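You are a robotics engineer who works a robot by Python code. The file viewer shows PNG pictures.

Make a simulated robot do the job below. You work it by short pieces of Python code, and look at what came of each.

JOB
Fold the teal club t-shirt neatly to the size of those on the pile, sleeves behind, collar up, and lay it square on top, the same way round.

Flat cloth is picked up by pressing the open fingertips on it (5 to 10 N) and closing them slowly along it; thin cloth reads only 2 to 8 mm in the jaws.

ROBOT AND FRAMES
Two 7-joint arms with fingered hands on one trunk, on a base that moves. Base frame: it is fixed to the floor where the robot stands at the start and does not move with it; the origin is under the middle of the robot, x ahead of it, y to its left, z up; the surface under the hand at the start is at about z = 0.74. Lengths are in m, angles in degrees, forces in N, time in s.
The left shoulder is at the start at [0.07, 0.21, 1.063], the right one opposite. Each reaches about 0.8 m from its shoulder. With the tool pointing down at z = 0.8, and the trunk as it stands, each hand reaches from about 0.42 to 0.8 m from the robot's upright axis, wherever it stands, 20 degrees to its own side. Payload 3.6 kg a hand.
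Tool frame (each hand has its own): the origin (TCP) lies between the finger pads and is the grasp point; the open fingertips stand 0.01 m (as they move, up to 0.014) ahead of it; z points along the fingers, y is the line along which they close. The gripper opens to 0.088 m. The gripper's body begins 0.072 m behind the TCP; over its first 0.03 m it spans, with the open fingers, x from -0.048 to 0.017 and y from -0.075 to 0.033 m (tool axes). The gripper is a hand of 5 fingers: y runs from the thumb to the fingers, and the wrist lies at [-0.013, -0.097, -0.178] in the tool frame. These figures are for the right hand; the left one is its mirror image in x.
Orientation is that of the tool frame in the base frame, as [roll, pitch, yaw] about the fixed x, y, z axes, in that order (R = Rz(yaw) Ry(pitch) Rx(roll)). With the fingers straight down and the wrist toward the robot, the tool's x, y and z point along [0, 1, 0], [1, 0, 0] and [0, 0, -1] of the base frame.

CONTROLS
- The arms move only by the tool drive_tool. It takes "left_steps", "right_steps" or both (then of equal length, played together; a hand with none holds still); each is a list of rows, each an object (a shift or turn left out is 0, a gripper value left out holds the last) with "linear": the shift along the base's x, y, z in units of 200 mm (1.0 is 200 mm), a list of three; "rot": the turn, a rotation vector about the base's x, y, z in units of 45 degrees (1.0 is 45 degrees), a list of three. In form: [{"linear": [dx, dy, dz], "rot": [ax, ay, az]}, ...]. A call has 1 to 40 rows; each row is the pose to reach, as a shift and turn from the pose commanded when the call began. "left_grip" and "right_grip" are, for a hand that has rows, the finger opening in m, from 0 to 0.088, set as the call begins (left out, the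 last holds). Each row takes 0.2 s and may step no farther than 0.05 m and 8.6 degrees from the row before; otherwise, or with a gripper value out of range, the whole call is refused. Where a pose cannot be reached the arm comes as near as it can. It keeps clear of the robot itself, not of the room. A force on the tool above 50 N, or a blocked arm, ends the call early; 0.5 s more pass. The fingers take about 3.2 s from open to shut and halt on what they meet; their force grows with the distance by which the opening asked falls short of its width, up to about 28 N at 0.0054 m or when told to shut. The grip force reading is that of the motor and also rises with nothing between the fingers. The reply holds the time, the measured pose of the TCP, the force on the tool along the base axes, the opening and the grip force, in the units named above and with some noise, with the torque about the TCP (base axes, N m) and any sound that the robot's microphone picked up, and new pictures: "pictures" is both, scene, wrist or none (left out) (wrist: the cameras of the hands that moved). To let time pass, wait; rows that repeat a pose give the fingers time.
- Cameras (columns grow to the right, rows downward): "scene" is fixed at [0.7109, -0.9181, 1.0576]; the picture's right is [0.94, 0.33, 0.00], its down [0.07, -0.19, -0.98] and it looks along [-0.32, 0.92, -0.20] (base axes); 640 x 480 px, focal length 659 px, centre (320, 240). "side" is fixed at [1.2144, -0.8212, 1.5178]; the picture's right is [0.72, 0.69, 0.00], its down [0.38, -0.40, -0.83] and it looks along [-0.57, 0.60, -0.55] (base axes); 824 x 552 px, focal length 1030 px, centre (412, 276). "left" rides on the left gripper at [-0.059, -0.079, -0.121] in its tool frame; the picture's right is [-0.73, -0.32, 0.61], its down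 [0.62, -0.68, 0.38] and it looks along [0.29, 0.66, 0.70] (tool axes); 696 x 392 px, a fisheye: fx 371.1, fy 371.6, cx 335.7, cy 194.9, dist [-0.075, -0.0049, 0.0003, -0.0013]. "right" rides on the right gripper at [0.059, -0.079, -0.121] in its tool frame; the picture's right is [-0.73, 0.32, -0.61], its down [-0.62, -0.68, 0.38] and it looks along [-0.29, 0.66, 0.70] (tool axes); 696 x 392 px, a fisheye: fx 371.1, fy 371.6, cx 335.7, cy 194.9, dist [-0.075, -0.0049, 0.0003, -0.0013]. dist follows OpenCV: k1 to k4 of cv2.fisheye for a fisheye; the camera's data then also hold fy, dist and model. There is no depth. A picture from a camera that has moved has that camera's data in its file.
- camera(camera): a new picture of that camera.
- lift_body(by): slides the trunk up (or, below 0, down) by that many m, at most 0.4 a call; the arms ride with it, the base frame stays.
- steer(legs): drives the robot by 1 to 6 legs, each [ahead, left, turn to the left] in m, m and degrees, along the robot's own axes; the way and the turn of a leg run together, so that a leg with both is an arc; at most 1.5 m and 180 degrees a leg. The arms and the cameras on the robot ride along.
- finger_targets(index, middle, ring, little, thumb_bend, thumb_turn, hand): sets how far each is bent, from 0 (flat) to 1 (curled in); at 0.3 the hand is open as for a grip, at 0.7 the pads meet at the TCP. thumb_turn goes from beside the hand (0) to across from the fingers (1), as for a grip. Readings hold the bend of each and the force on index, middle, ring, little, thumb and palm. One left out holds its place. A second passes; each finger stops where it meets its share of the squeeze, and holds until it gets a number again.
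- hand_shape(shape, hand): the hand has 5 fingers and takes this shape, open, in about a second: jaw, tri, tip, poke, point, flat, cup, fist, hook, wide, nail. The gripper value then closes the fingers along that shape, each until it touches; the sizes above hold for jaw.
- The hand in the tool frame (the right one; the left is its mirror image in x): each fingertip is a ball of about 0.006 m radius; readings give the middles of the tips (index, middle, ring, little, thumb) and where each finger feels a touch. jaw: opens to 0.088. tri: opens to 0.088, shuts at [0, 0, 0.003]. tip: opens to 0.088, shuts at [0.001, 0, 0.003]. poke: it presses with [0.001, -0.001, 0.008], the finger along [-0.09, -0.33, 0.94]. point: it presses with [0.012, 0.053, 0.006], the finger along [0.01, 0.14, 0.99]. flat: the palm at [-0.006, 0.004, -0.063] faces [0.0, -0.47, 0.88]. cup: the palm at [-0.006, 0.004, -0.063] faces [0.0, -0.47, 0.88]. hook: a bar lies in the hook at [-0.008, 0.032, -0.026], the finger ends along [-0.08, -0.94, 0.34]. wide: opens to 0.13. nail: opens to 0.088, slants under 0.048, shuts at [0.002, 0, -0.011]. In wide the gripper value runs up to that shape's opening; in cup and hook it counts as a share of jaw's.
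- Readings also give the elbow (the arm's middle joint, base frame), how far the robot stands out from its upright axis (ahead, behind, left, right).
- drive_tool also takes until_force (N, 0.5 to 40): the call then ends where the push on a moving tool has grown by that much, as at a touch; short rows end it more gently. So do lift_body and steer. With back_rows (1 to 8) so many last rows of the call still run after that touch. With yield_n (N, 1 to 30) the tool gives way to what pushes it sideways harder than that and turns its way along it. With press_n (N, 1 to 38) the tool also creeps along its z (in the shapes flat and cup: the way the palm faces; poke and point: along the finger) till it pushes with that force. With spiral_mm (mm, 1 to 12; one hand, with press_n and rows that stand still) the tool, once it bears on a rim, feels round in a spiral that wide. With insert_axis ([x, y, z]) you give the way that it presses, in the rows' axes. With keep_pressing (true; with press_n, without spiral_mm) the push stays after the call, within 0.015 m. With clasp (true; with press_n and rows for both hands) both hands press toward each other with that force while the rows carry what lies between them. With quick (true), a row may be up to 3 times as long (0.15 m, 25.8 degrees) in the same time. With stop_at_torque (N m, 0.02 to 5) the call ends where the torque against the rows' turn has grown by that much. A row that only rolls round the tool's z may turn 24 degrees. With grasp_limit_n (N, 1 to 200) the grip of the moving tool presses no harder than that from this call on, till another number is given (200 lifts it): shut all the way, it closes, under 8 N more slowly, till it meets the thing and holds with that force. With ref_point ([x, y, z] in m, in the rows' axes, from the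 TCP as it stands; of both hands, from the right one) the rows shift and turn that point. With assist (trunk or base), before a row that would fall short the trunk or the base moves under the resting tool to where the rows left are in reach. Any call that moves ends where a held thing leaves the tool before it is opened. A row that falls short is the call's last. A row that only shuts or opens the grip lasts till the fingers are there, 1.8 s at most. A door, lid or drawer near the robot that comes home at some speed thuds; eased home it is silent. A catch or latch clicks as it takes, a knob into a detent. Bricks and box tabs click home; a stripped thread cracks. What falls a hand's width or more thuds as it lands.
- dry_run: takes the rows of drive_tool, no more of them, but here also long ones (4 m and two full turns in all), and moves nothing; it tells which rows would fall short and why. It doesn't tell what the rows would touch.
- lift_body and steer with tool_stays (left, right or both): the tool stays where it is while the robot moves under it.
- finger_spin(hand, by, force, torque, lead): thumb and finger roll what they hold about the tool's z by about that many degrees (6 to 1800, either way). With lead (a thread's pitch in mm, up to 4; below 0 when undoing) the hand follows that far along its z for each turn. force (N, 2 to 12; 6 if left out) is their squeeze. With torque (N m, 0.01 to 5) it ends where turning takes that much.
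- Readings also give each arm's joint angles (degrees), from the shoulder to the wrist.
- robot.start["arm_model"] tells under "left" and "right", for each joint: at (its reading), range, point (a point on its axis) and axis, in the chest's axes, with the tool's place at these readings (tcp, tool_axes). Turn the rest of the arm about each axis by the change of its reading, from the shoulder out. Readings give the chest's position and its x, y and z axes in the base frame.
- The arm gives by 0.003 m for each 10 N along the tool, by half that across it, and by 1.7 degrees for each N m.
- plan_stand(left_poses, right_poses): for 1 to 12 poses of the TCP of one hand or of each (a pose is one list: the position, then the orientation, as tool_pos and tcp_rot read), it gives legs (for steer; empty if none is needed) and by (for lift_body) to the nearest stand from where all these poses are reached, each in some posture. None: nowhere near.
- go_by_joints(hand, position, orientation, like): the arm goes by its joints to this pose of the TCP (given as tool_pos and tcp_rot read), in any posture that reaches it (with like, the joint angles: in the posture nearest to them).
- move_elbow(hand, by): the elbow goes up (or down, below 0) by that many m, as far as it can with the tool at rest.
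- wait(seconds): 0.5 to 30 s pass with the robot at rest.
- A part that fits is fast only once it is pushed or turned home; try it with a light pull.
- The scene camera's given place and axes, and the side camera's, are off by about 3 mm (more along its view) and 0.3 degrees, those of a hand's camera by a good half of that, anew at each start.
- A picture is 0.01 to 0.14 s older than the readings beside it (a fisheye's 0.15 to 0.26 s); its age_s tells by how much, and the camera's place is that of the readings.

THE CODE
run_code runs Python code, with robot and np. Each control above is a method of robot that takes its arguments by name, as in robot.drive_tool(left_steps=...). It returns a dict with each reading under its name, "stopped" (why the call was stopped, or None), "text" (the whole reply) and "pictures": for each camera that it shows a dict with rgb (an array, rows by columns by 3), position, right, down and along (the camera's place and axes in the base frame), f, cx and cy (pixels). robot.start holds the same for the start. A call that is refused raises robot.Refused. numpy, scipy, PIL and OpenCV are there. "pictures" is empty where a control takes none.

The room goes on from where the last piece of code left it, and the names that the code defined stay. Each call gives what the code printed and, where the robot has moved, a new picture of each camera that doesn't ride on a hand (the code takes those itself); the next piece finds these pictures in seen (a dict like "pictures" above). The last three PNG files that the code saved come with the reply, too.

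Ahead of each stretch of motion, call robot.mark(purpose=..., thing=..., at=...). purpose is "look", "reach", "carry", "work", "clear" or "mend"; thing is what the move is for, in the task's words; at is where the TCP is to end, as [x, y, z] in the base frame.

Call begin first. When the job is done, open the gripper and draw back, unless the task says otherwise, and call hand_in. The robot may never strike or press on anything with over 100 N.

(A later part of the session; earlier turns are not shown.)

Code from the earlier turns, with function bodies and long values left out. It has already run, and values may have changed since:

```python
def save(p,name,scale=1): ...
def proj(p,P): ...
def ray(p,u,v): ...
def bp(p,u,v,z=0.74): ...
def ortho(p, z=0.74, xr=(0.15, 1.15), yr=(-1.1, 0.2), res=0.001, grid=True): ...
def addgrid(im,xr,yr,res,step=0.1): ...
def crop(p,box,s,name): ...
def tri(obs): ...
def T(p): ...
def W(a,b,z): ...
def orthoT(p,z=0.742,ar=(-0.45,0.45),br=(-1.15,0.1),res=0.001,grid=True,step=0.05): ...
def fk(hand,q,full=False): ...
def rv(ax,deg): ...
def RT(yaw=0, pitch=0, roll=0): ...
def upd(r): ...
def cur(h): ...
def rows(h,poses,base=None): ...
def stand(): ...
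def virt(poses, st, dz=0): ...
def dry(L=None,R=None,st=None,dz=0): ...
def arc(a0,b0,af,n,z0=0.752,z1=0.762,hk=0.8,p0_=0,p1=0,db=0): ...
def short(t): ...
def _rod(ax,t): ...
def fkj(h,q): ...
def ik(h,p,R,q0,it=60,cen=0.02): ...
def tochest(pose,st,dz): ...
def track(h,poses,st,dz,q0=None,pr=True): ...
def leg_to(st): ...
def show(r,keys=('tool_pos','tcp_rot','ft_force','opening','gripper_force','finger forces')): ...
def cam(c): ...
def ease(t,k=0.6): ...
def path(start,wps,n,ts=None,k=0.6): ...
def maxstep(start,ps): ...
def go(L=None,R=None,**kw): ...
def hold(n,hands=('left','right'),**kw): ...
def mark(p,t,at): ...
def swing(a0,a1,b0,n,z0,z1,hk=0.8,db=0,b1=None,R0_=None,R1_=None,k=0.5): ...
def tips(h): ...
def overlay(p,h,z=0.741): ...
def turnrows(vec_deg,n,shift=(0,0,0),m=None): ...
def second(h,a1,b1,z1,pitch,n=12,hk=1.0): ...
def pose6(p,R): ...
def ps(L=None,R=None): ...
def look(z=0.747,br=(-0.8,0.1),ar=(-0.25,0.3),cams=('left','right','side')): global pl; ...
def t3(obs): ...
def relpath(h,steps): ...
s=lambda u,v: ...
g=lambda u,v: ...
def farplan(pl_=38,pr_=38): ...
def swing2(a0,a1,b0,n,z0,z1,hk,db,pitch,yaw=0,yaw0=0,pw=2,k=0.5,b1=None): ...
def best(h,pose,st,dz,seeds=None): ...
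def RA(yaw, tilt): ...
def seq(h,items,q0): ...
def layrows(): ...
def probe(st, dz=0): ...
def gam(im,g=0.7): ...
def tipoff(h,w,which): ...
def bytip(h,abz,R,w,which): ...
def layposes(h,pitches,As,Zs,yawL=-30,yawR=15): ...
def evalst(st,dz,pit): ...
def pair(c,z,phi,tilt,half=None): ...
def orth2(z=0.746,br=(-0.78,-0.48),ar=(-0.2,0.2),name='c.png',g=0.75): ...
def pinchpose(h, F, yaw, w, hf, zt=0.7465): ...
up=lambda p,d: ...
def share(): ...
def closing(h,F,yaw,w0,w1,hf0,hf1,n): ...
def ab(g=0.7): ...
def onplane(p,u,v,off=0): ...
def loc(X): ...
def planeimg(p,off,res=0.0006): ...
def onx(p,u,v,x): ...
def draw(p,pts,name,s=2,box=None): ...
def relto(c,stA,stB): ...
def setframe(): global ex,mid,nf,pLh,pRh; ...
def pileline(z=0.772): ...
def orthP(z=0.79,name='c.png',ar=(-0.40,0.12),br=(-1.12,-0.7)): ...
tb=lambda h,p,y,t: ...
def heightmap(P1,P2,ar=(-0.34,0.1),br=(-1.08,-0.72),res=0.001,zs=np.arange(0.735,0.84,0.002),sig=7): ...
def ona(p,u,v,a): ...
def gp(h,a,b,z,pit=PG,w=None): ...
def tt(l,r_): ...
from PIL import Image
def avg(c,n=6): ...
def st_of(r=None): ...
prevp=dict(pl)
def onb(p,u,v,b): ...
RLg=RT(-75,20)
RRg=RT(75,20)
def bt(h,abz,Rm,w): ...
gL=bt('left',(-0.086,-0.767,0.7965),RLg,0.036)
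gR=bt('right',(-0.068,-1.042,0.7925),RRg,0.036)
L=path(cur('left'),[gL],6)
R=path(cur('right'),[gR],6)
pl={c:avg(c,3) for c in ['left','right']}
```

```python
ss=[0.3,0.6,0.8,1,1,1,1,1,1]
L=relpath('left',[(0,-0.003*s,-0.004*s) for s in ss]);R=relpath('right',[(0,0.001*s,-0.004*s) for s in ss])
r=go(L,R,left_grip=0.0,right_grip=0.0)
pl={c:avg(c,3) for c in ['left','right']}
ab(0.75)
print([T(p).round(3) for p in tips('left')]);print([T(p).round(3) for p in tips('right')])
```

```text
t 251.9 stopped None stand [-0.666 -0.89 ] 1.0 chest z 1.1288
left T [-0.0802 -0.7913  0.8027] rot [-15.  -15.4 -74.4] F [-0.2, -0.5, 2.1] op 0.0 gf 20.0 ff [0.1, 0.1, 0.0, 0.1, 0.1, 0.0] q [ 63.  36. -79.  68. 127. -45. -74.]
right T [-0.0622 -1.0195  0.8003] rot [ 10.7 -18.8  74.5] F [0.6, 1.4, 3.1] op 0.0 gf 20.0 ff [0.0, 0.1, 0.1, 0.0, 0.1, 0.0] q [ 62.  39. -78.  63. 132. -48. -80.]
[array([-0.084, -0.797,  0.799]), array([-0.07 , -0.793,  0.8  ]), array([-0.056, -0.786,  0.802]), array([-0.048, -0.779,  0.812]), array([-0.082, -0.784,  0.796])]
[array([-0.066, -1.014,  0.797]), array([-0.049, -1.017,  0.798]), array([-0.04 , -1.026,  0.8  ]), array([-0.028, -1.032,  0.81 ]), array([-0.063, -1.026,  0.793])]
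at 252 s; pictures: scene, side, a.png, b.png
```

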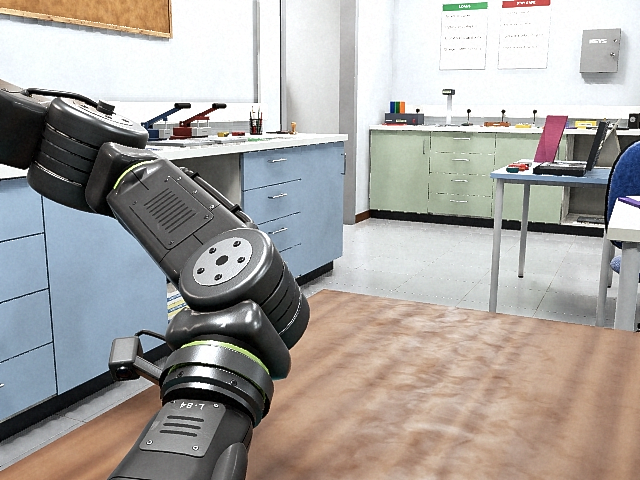

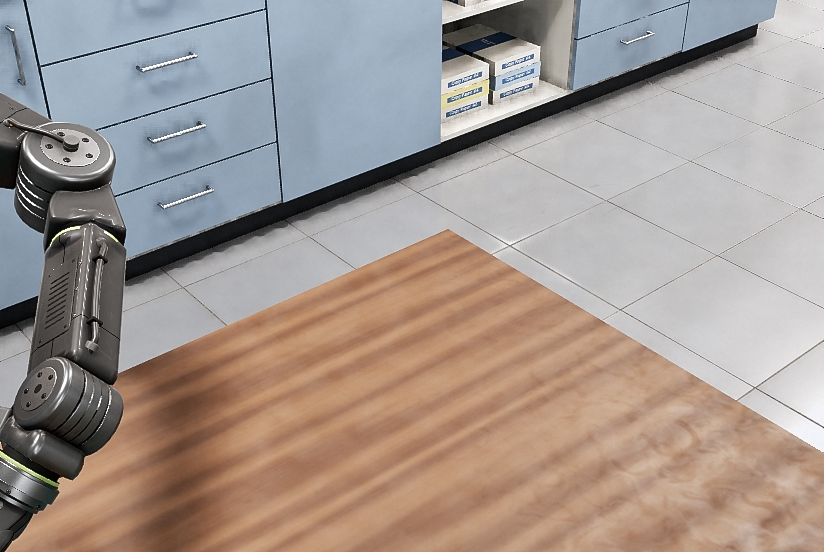

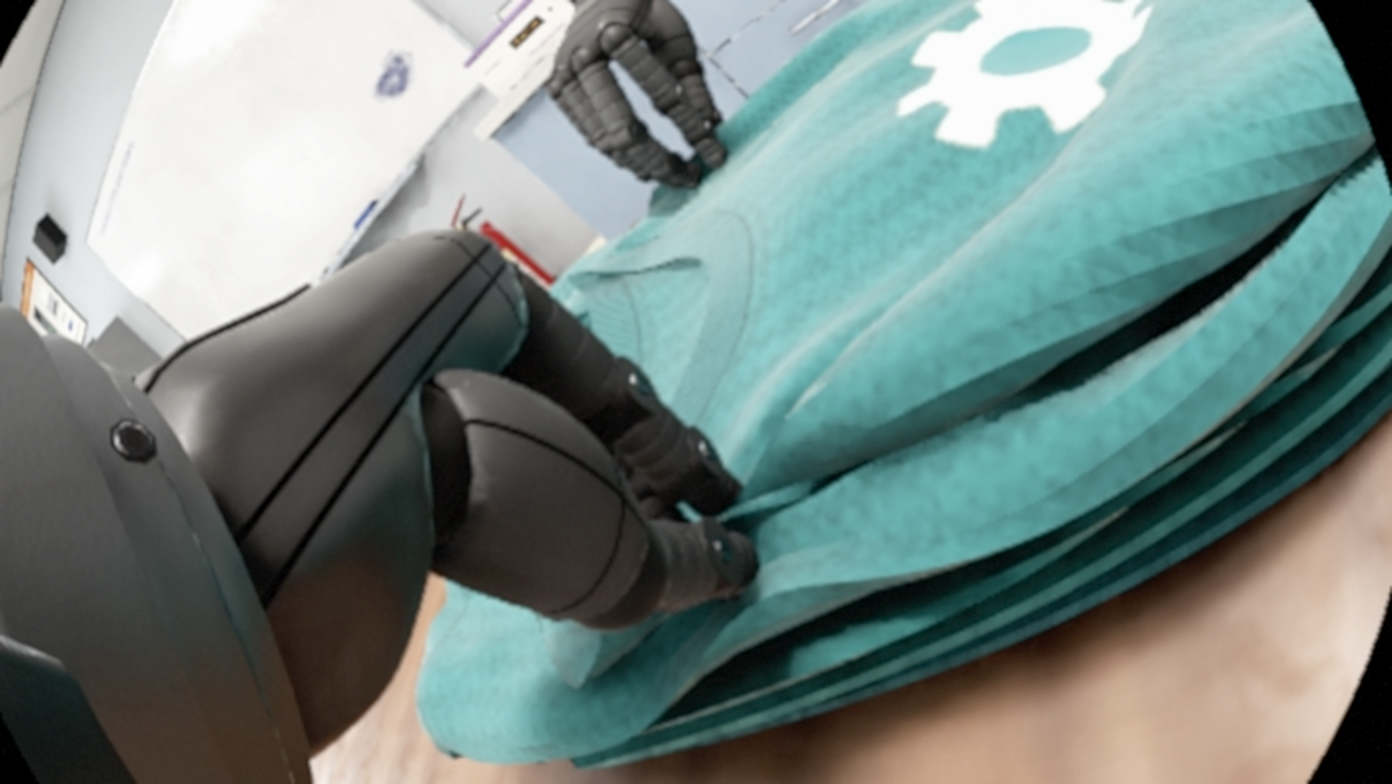

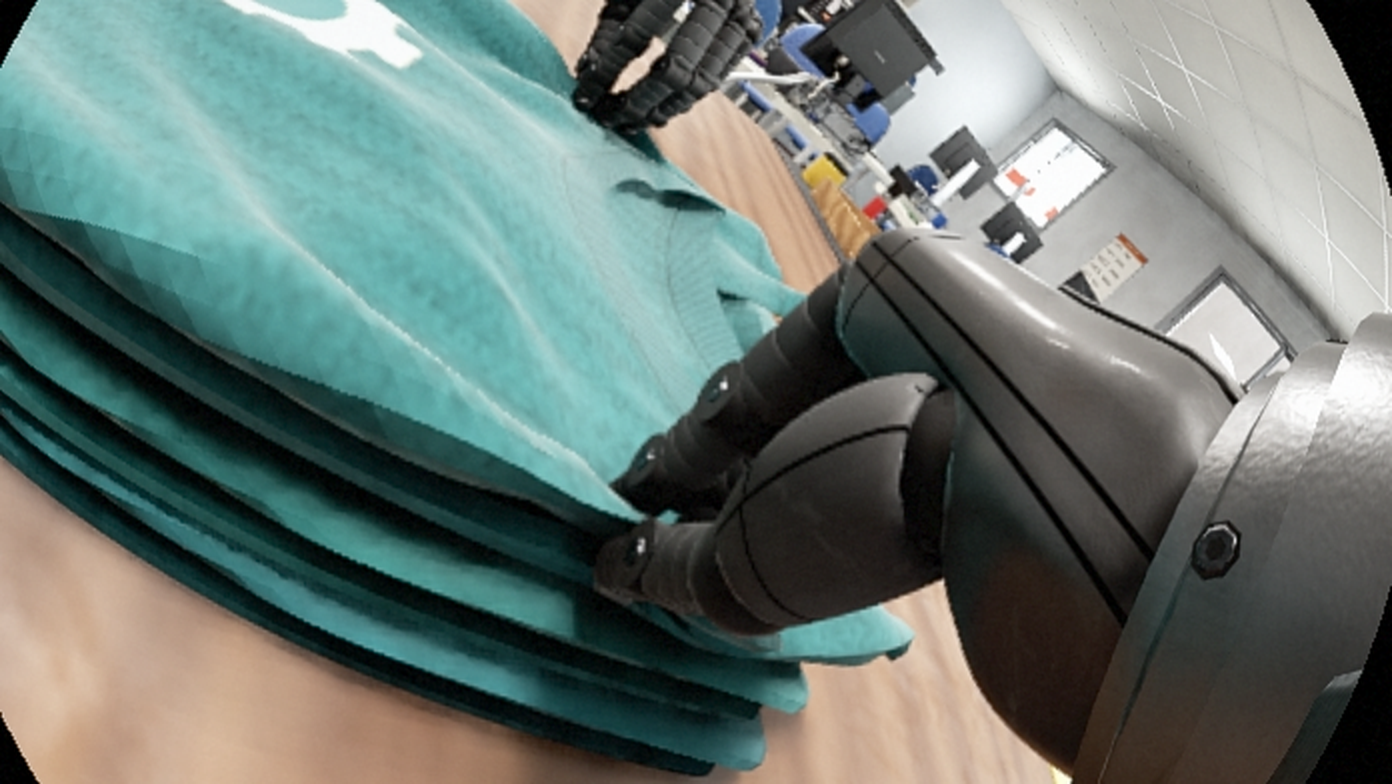

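```python
mark('work','teal club t-shirt, draw the shoulders over the hem', W(-0.035,-0.787,0.805))
ss=[0.15,0.45,0.8,1]
L=relpath('left',[(0.006*s*s,0.002*s,0.022*s) for s in ss]);R=relpath('right',[(0.006*s*s,-0.002*s,0.022*s) for s in ss])
r=go(L,R)
pl={c:avg(c,3) for c in ['left','right']}
ab(0.7)
```

```text
t 253.3 stopped None stand [-0.666 -0.89 ] 1.0 chest z 1.1288
left T [-0.0739 -0.7897  0.8245] rot [-15.1 -15.3 -74.3] F [-0.5, -1.3, -0.5] op 0.0 gf 20.7 ff [0.0, 0.0, 0.1, 0.1, 0.0, 0.0] q [ 65.  36. -78.  69. 126. -46. -71.]
right T [-0.056  -1.0222  0.8207] rot [ 10.7 -18.6  74.3] F [-0.7, 0.5, -1.3] op 0.0 gf 20.4 ff [0.0, 0.1, 0.1, 0.0, 0.1, 0.0] q [ 65.  39. -77.  64. 131. -50. -78.]
at 253 s; pictures: scene, side, a.png, b.png
```

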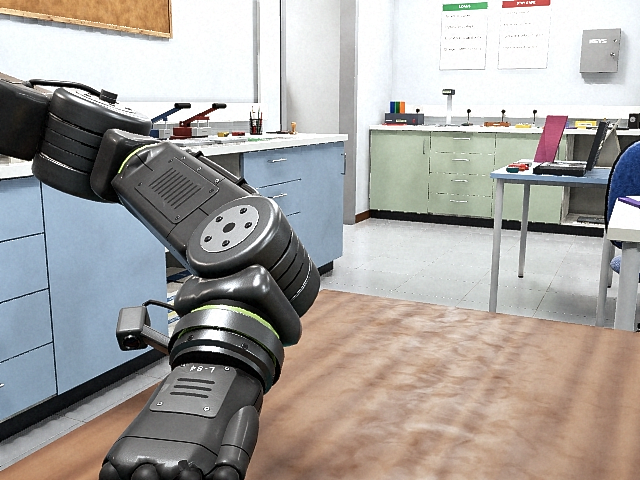

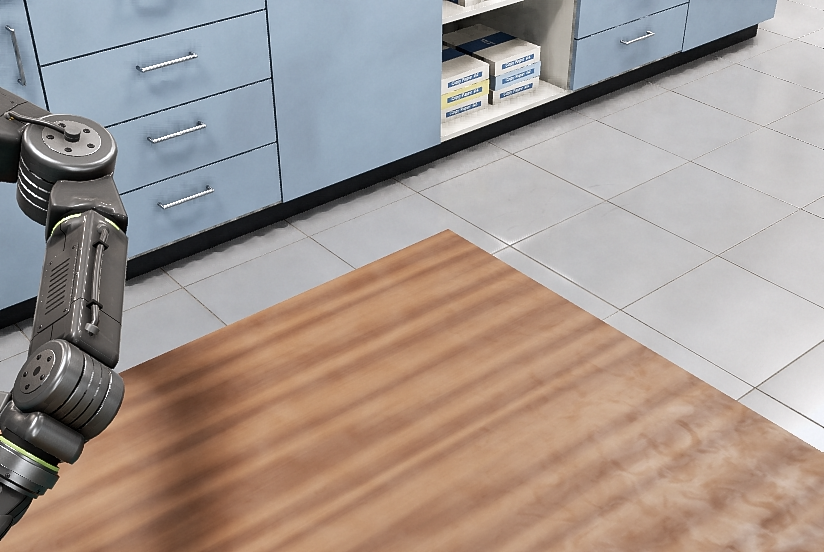

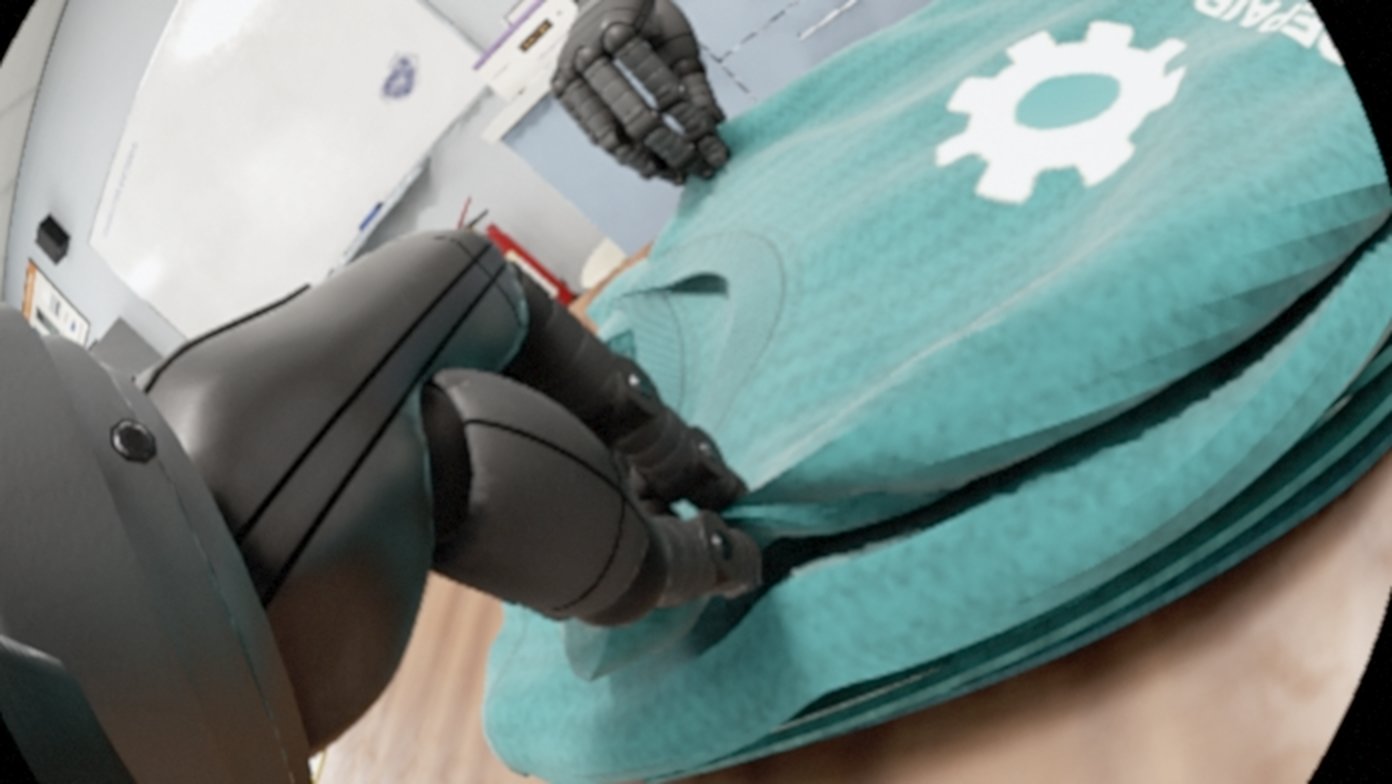

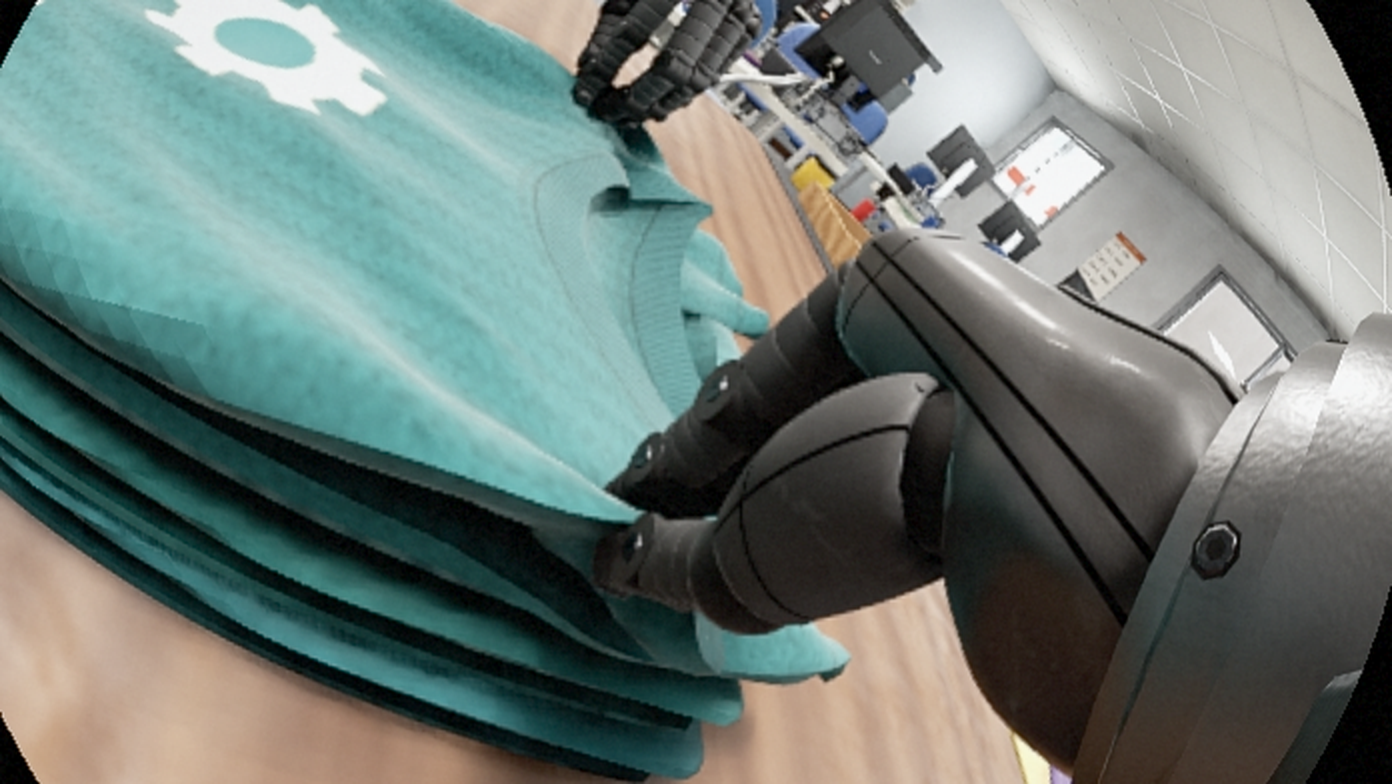

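```python
n=7
st=[]
for i in range(n):
    t=(i+1)/n; s=(1-np.cos(np.pi*t))/2
    st.append((s,min(1,np.sin(min(1,t*1.8)*np.pi/2))))
L=relpath('left',[(0.042*s,0.003*s,0.020*h) for s,h in st]);R=relpath('right',[(0.039*s,-0.001*s,0.022*h) for s,h in st])
print(short(dry(L,R)['text']))
r=go(L,R)
pl={c:avg(c,3) for c in ['left','right']}
ab(0.7)
```

```text
every row is in reach
t 255.5 stopped None stand [-0.666 -0.89 ] 1.0 chest z 1.1292
left T [-0.032  -0.7868  0.8443] rot [-15.  -15.4 -74.3] F [-0.5, -1.1, -0.3] op 0.0 gf 19.7 ff [0.0, 0.1, 0.1, 0.1, 0.0, 0.0] q [ 69.  29. -78.  54. 130. -53. -76.]
right T [-0.0164 -1.0228  0.842 ] rot [ 10.7 -18.6  74.3] F [-1.0, 0.5, -1.1] op 0.0 gf 20.4 ff [0.0, 0.0, 0.0, 0.0, 0.0, 0.1] q [ 70.  32. -78.  48. 134. -57. -81.]
at 256 s; pictures: scene, side, a.png, b.png
```

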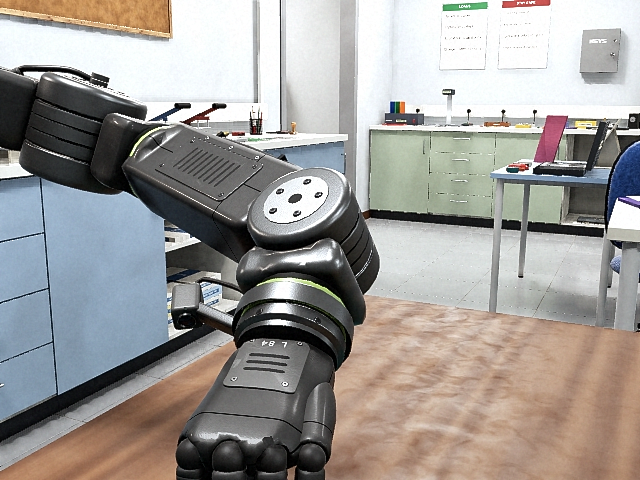

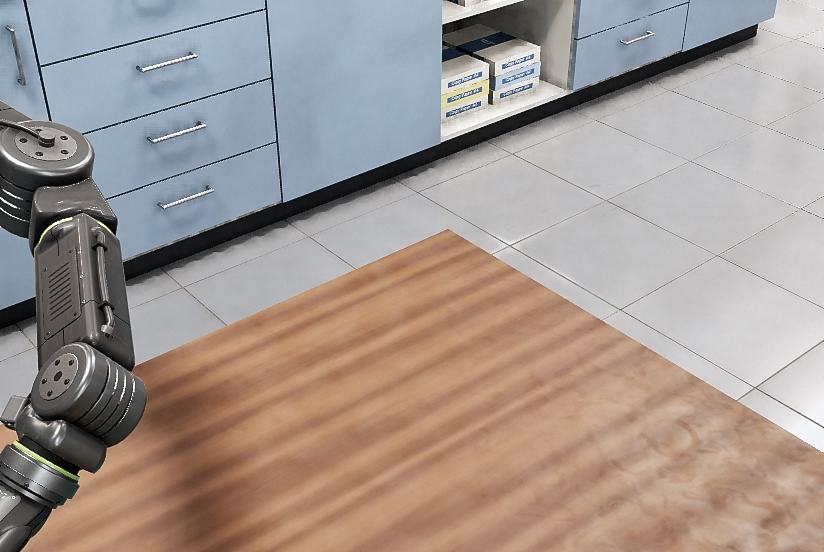

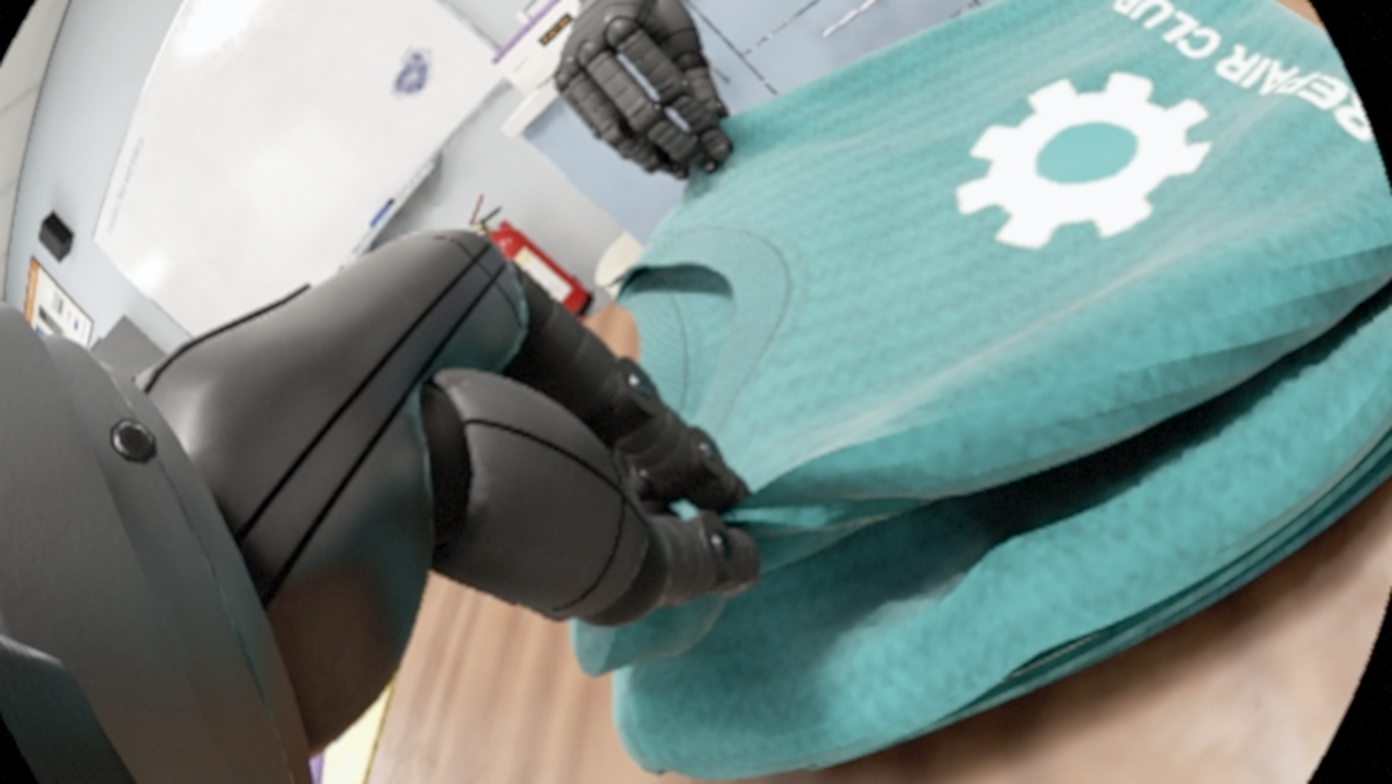

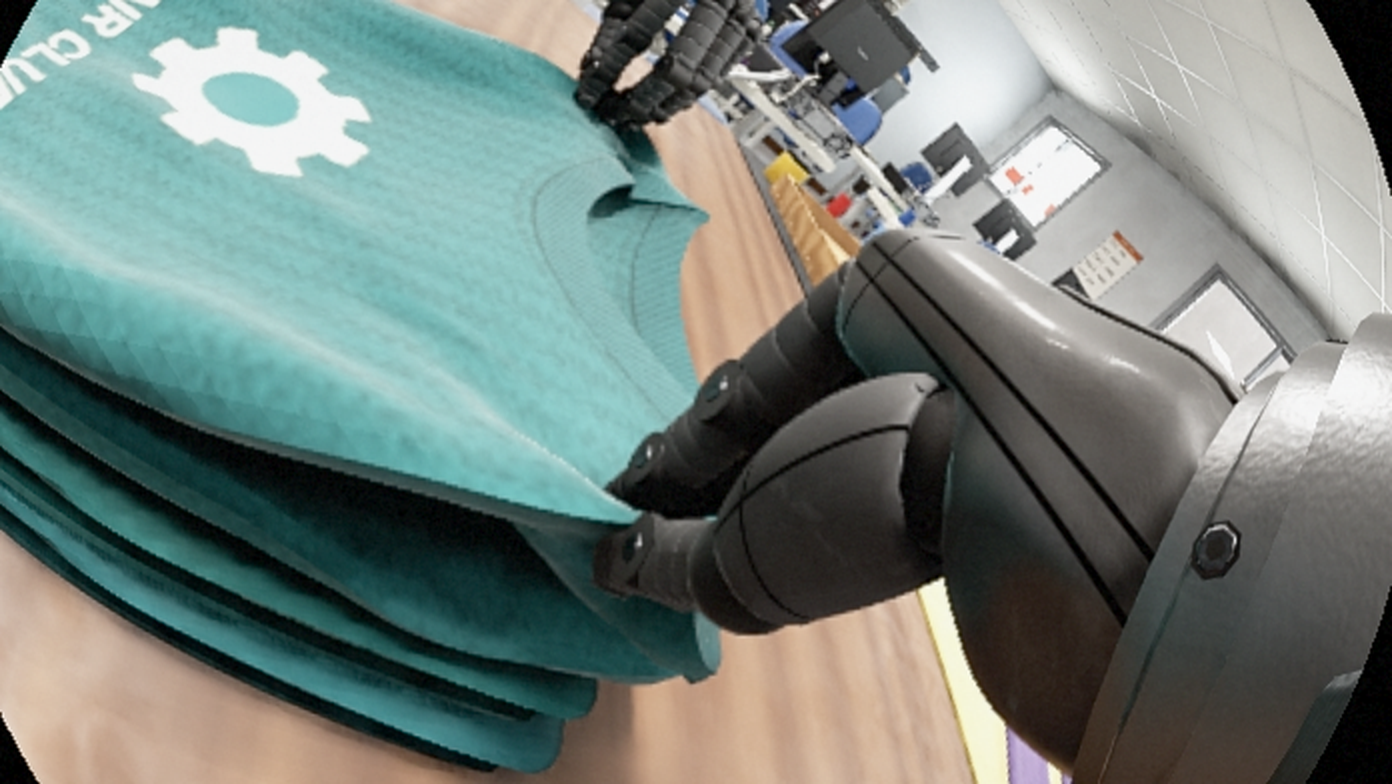

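```python
print('logo',tt((1087,152),(251,96)))
print('right hem tab',onb(pl['right'],700,680,-1.005))
print('left hem corner',onb(pl['left'],635,760,-0.765),onb(pl['left'],612,700,-0.78))
print('pile right far corner',onb(pl['right'],592,712,-1.04))
print('collar front',tt((790,290),(533,215)))
print('left collar tip',onb(pl['right'],708,215,-0.815))
print('right collar tip',onb(pl['left'],617,298,-0.96))
print('left shoulder corner',onb(pl['left'],585,672,-0.775),'right',onb(pl['right'],715,665,-1.03))
print('fold end',T(bp(pl['left'],1290/2,5/2,0.805)))
```

```text
logo (array([-0.1532, -0.8928,  0.8051]), array([0.001, 0.001]))
right hem tab [ 0.073  -1.005   0.7731]
left hem corner [ 0.0395 -0.765   0.7888] [ 0.0378 -0.78    0.8024]
pile right far corner [ 0.0098 -1.04    0.7905]
collar front (array([-0.0432, -0.8883,  0.8247]), array([0.0013, 0.0013]))
left collar tip [ 0.0395 -0.815   0.8446]
right collar tip [ 0.044  -0.96    0.8307]
left shoulder corner [ 0.0223 -0.775   0.8255] right [ 0.0316 -1.03    0.8157]
fold end [-0.2718 -0.8991  0.805 ]
at 256 s; pictures: none, as the robot has not moved
```

```python
ss=[0.1,0.35,0.65,0.9,1]
L=relpath('left',[(-0.005*s**3,0.0,-0.034*s) for s in ss]);R=relpath('right',[(-0.005*s**3,0.0,-0.034*s) for s in ss])
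r=go(L,R)
mark('clear','teal club t-shirt', W(-0.037,-0.78,0.82))
ss=[0,0,0.1,0.2,0.3,0.45,0.6,0.75,0.9,1,1,1]
L=relpath('left',[(0,0.006*s,0.010*s) for s in ss]);R=relpath('right',[(0,-0.006*s,0.010*s) for s in ss])
r=go(L,R,left_grip=0.04,right_grip=0.04)
pl={c:avg(c,3) for c in ['left','right']}
ab(0.7)
print([T(p).round(3) for p in tips('left')]);print([T(p).round(3) for p in tips('right')])
```

```text
t 257.0 stopped None stand [-0.666 -0.89 ] 1.0 chest z 1.1292
left T [-0.0373 -0.7867  0.8111] rot [-15.1 -15.5 -74.3] F [0.4, -1.1, 0.7] op 0.0 gf 20.0 ff [0.0, 0.0, 0.0, 0.0, 0.1, 0.1] q [ 65.  27. -76.  51. 129. -53. -80.]
right T [-0.0216 -1.0229  0.8088] rot [ 10.7 -18.6  74.3] F [0.3, 0.8, 0.1] op 0.0 gf 20.2 ff [0.0, 0.0, 0.1, 0.0, 0.0, 0.0] q [ 66.  30. -76.  45. 133. -57. -85.]
t 260.4 stopped None stand [-0.666 -0.89 ] 1.0 chest z 1.1292
left T [-0.0378 -0.7804  0.8203] rot [-15.1 -15.3 -74.3] F [-0.2, -0.5, 0.2] op 0.0406 gf 0.1 ff [0.1, 0.2, 0.0, 0.0, 0.1, 0.0] q [ 66.  29. -76.  53. 129. -53. -79.]
right T [-0.0215 -1.0294  0.8187] rot [ 10.7 -18.6  74.3] F [-0.3, 0.3, -0.8] op 0.0406 gf 0.1 ff [0.0, 0.0, 0.0, 0.1, 0.0, 0.0] q [ 67.  31. -76.  47. 133. -57. -84.]
[array([-0.036, -0.807,  0.826]), array([-0.022, -0.802,  0.827]), array([-0.009, -0.799,  0.83 ]), array([ 0.003, -0.793,  0.839]), array([-0.045, -0.756,  0.81 ])]
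[array([-0.02 , -1.003,  0.824]), array([-0.006, -1.007,  0.825]), array([ 0.008, -1.011,  0.829]), array([ 0.018, -1.016,  0.838]), array([-0.027, -1.053,  0.808])]
at 260 s; pictures: scene, side, a.png, b.png
```

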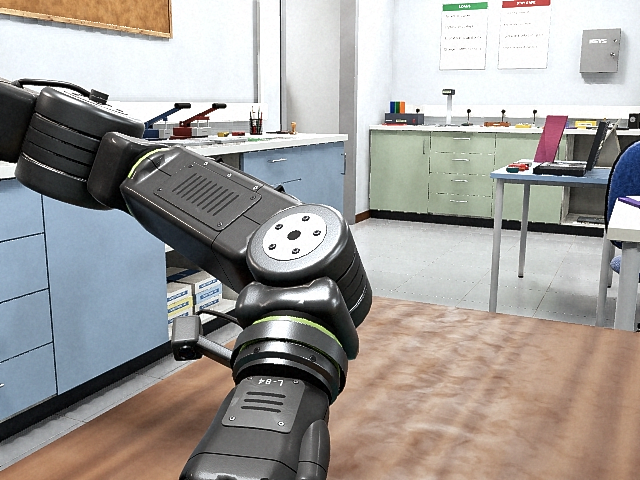

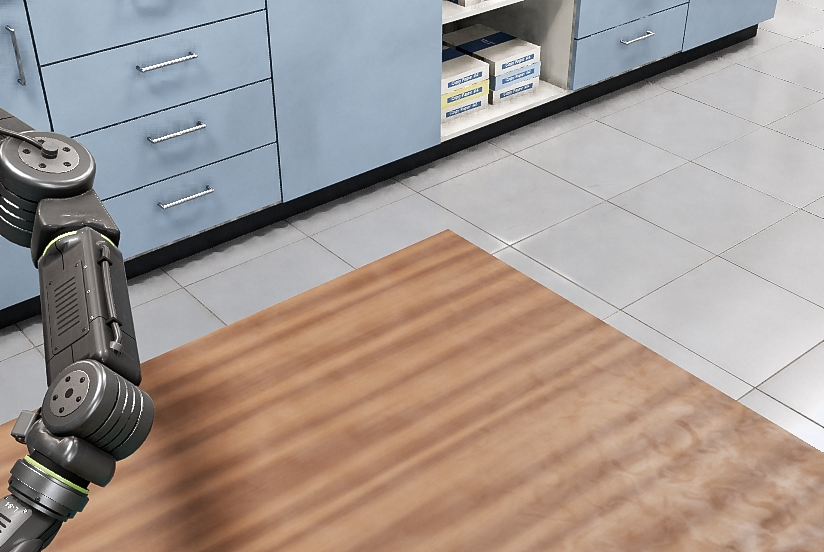

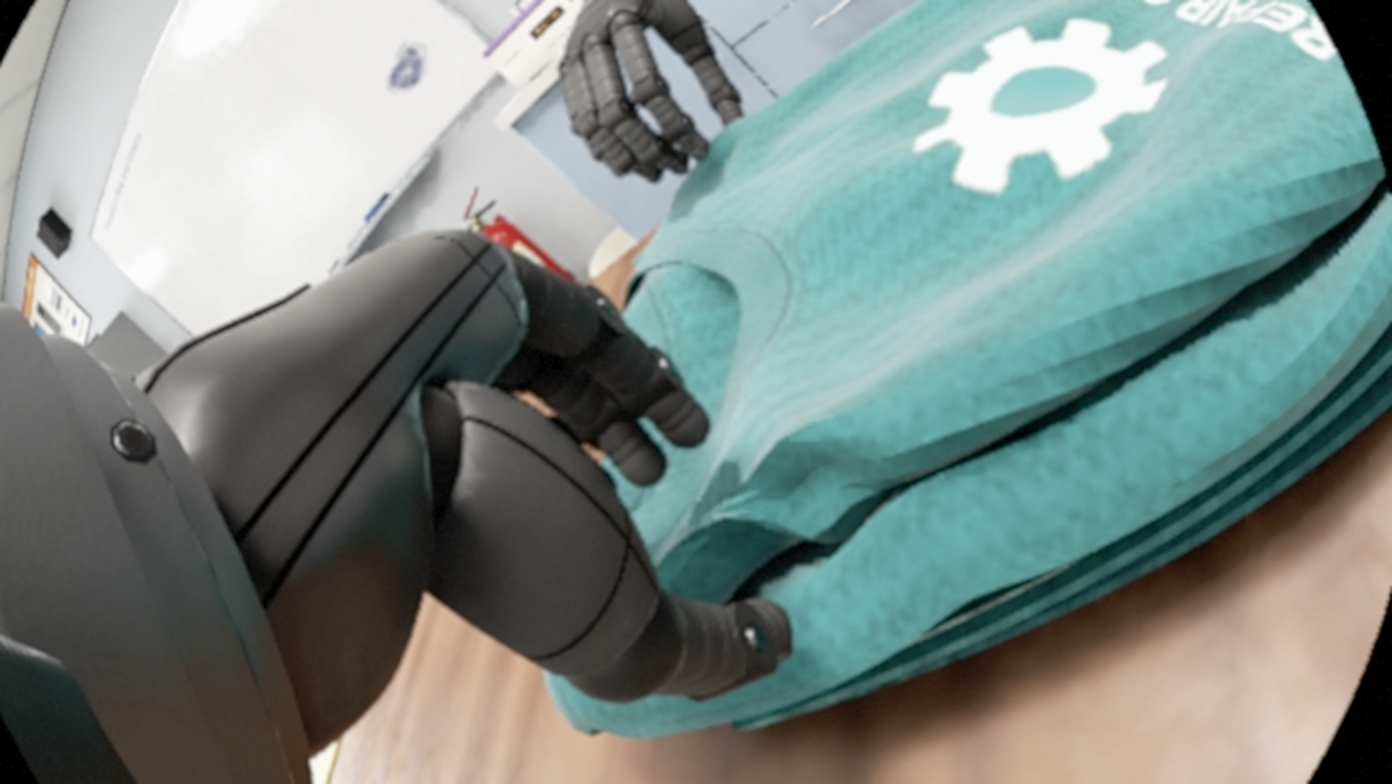

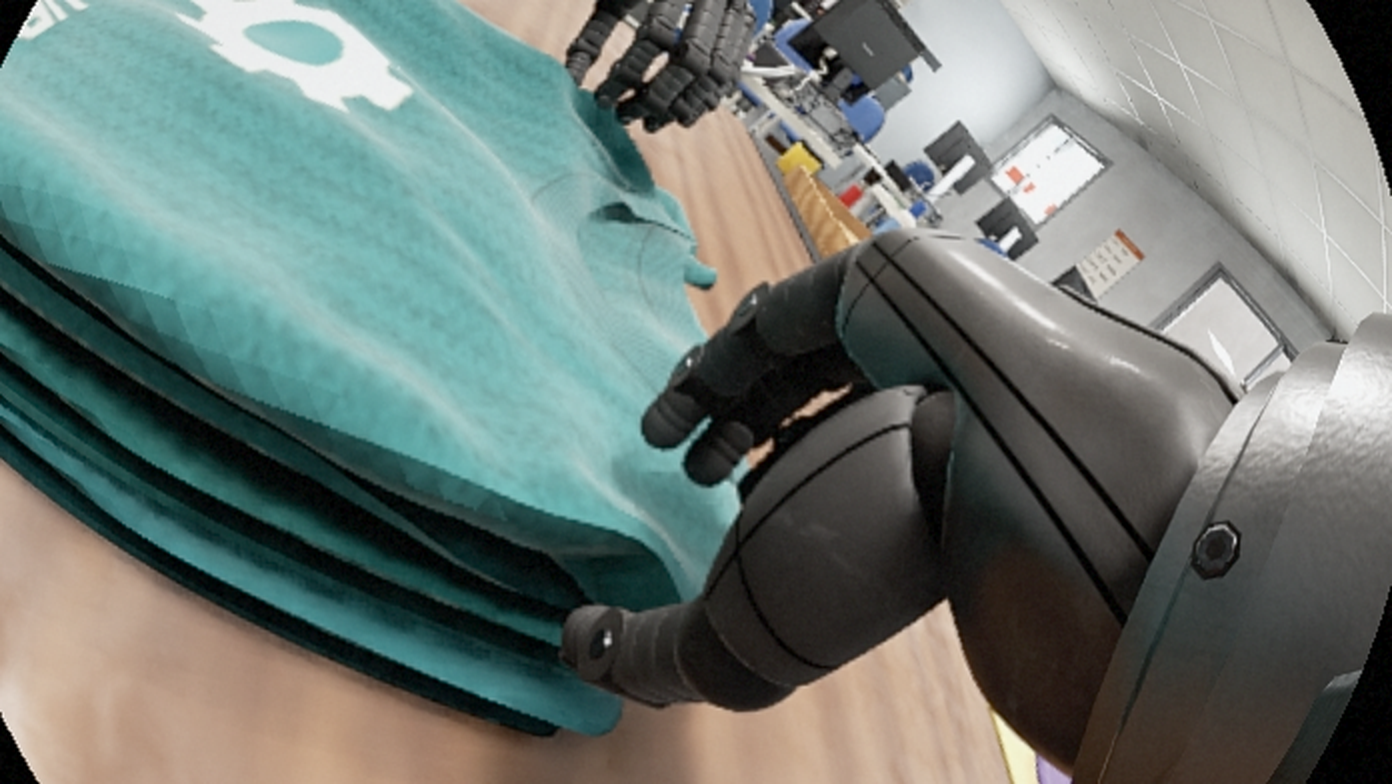

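```python
pL,RL=cur('left');pR,RR=cur('right')
aL=T(pL);aR=T(pR)
wL=[(W(aL[0]-0.008,aL[1]+0.012,aL[2]+0.04),RT(-70,16)),(W(-0.14,-0.75,1.0),RT(-30,-14))]
wR=[(W(aR[0]-0.008,aR[1]-0.012,aR[2]+0.04),RT(70,16)),(W(-0.14,-1.06,1.0),RT(30,-14))]
L=path((pL,RL),wL,13,ts=[0,0.22,1.0]);R=path((pR,RR),wR,13,ts=[0,0.22,1.0])
print(maxstep((pL,RL),L));d=short(dry(L,R)['text']);print(d)
if d.startswith('every'):
    mark('clear','teal club t-shirt', W(-0.14,-0.75,1.0))
    r=go(L,R,left_grip=0.088,right_grip=0.088)
    pl={c:avg(c,4) for c in ['left','right']}
    ab(0.8);orthP(0.805)
```

```text
(np.float64(0.022), np.float64(6.6))
every row is in reach
t 263.6 stopped None stand [-0.666 -0.89 ] 1.0 chest z 1.129
left T [-0.14   -0.7498  1.0004] rot [  5.4  13.2 -29.7] F [-0.4, -0.1, 0.4] op 0.0835 gf 0.0 ff [0.0, 0.1, 0.0, 0.1, 0.0, 0.0] q [ 113.   41. -109.  101.   96.  -64.   28.]
right T [-0.1408 -1.06    1.0004] rot [-2.2 14.1 29.9] F [0.6, 0.4, -0.4] op 0.0858 gf 0.1 ff [0.0, 0.0, 0.1, 0.0, 0.1, 0.1] q [ 114.   50. -108.  104.   95.  -65.   25.]
at 264 s; pictures: scene, side, a.png, b.png, c.png
```

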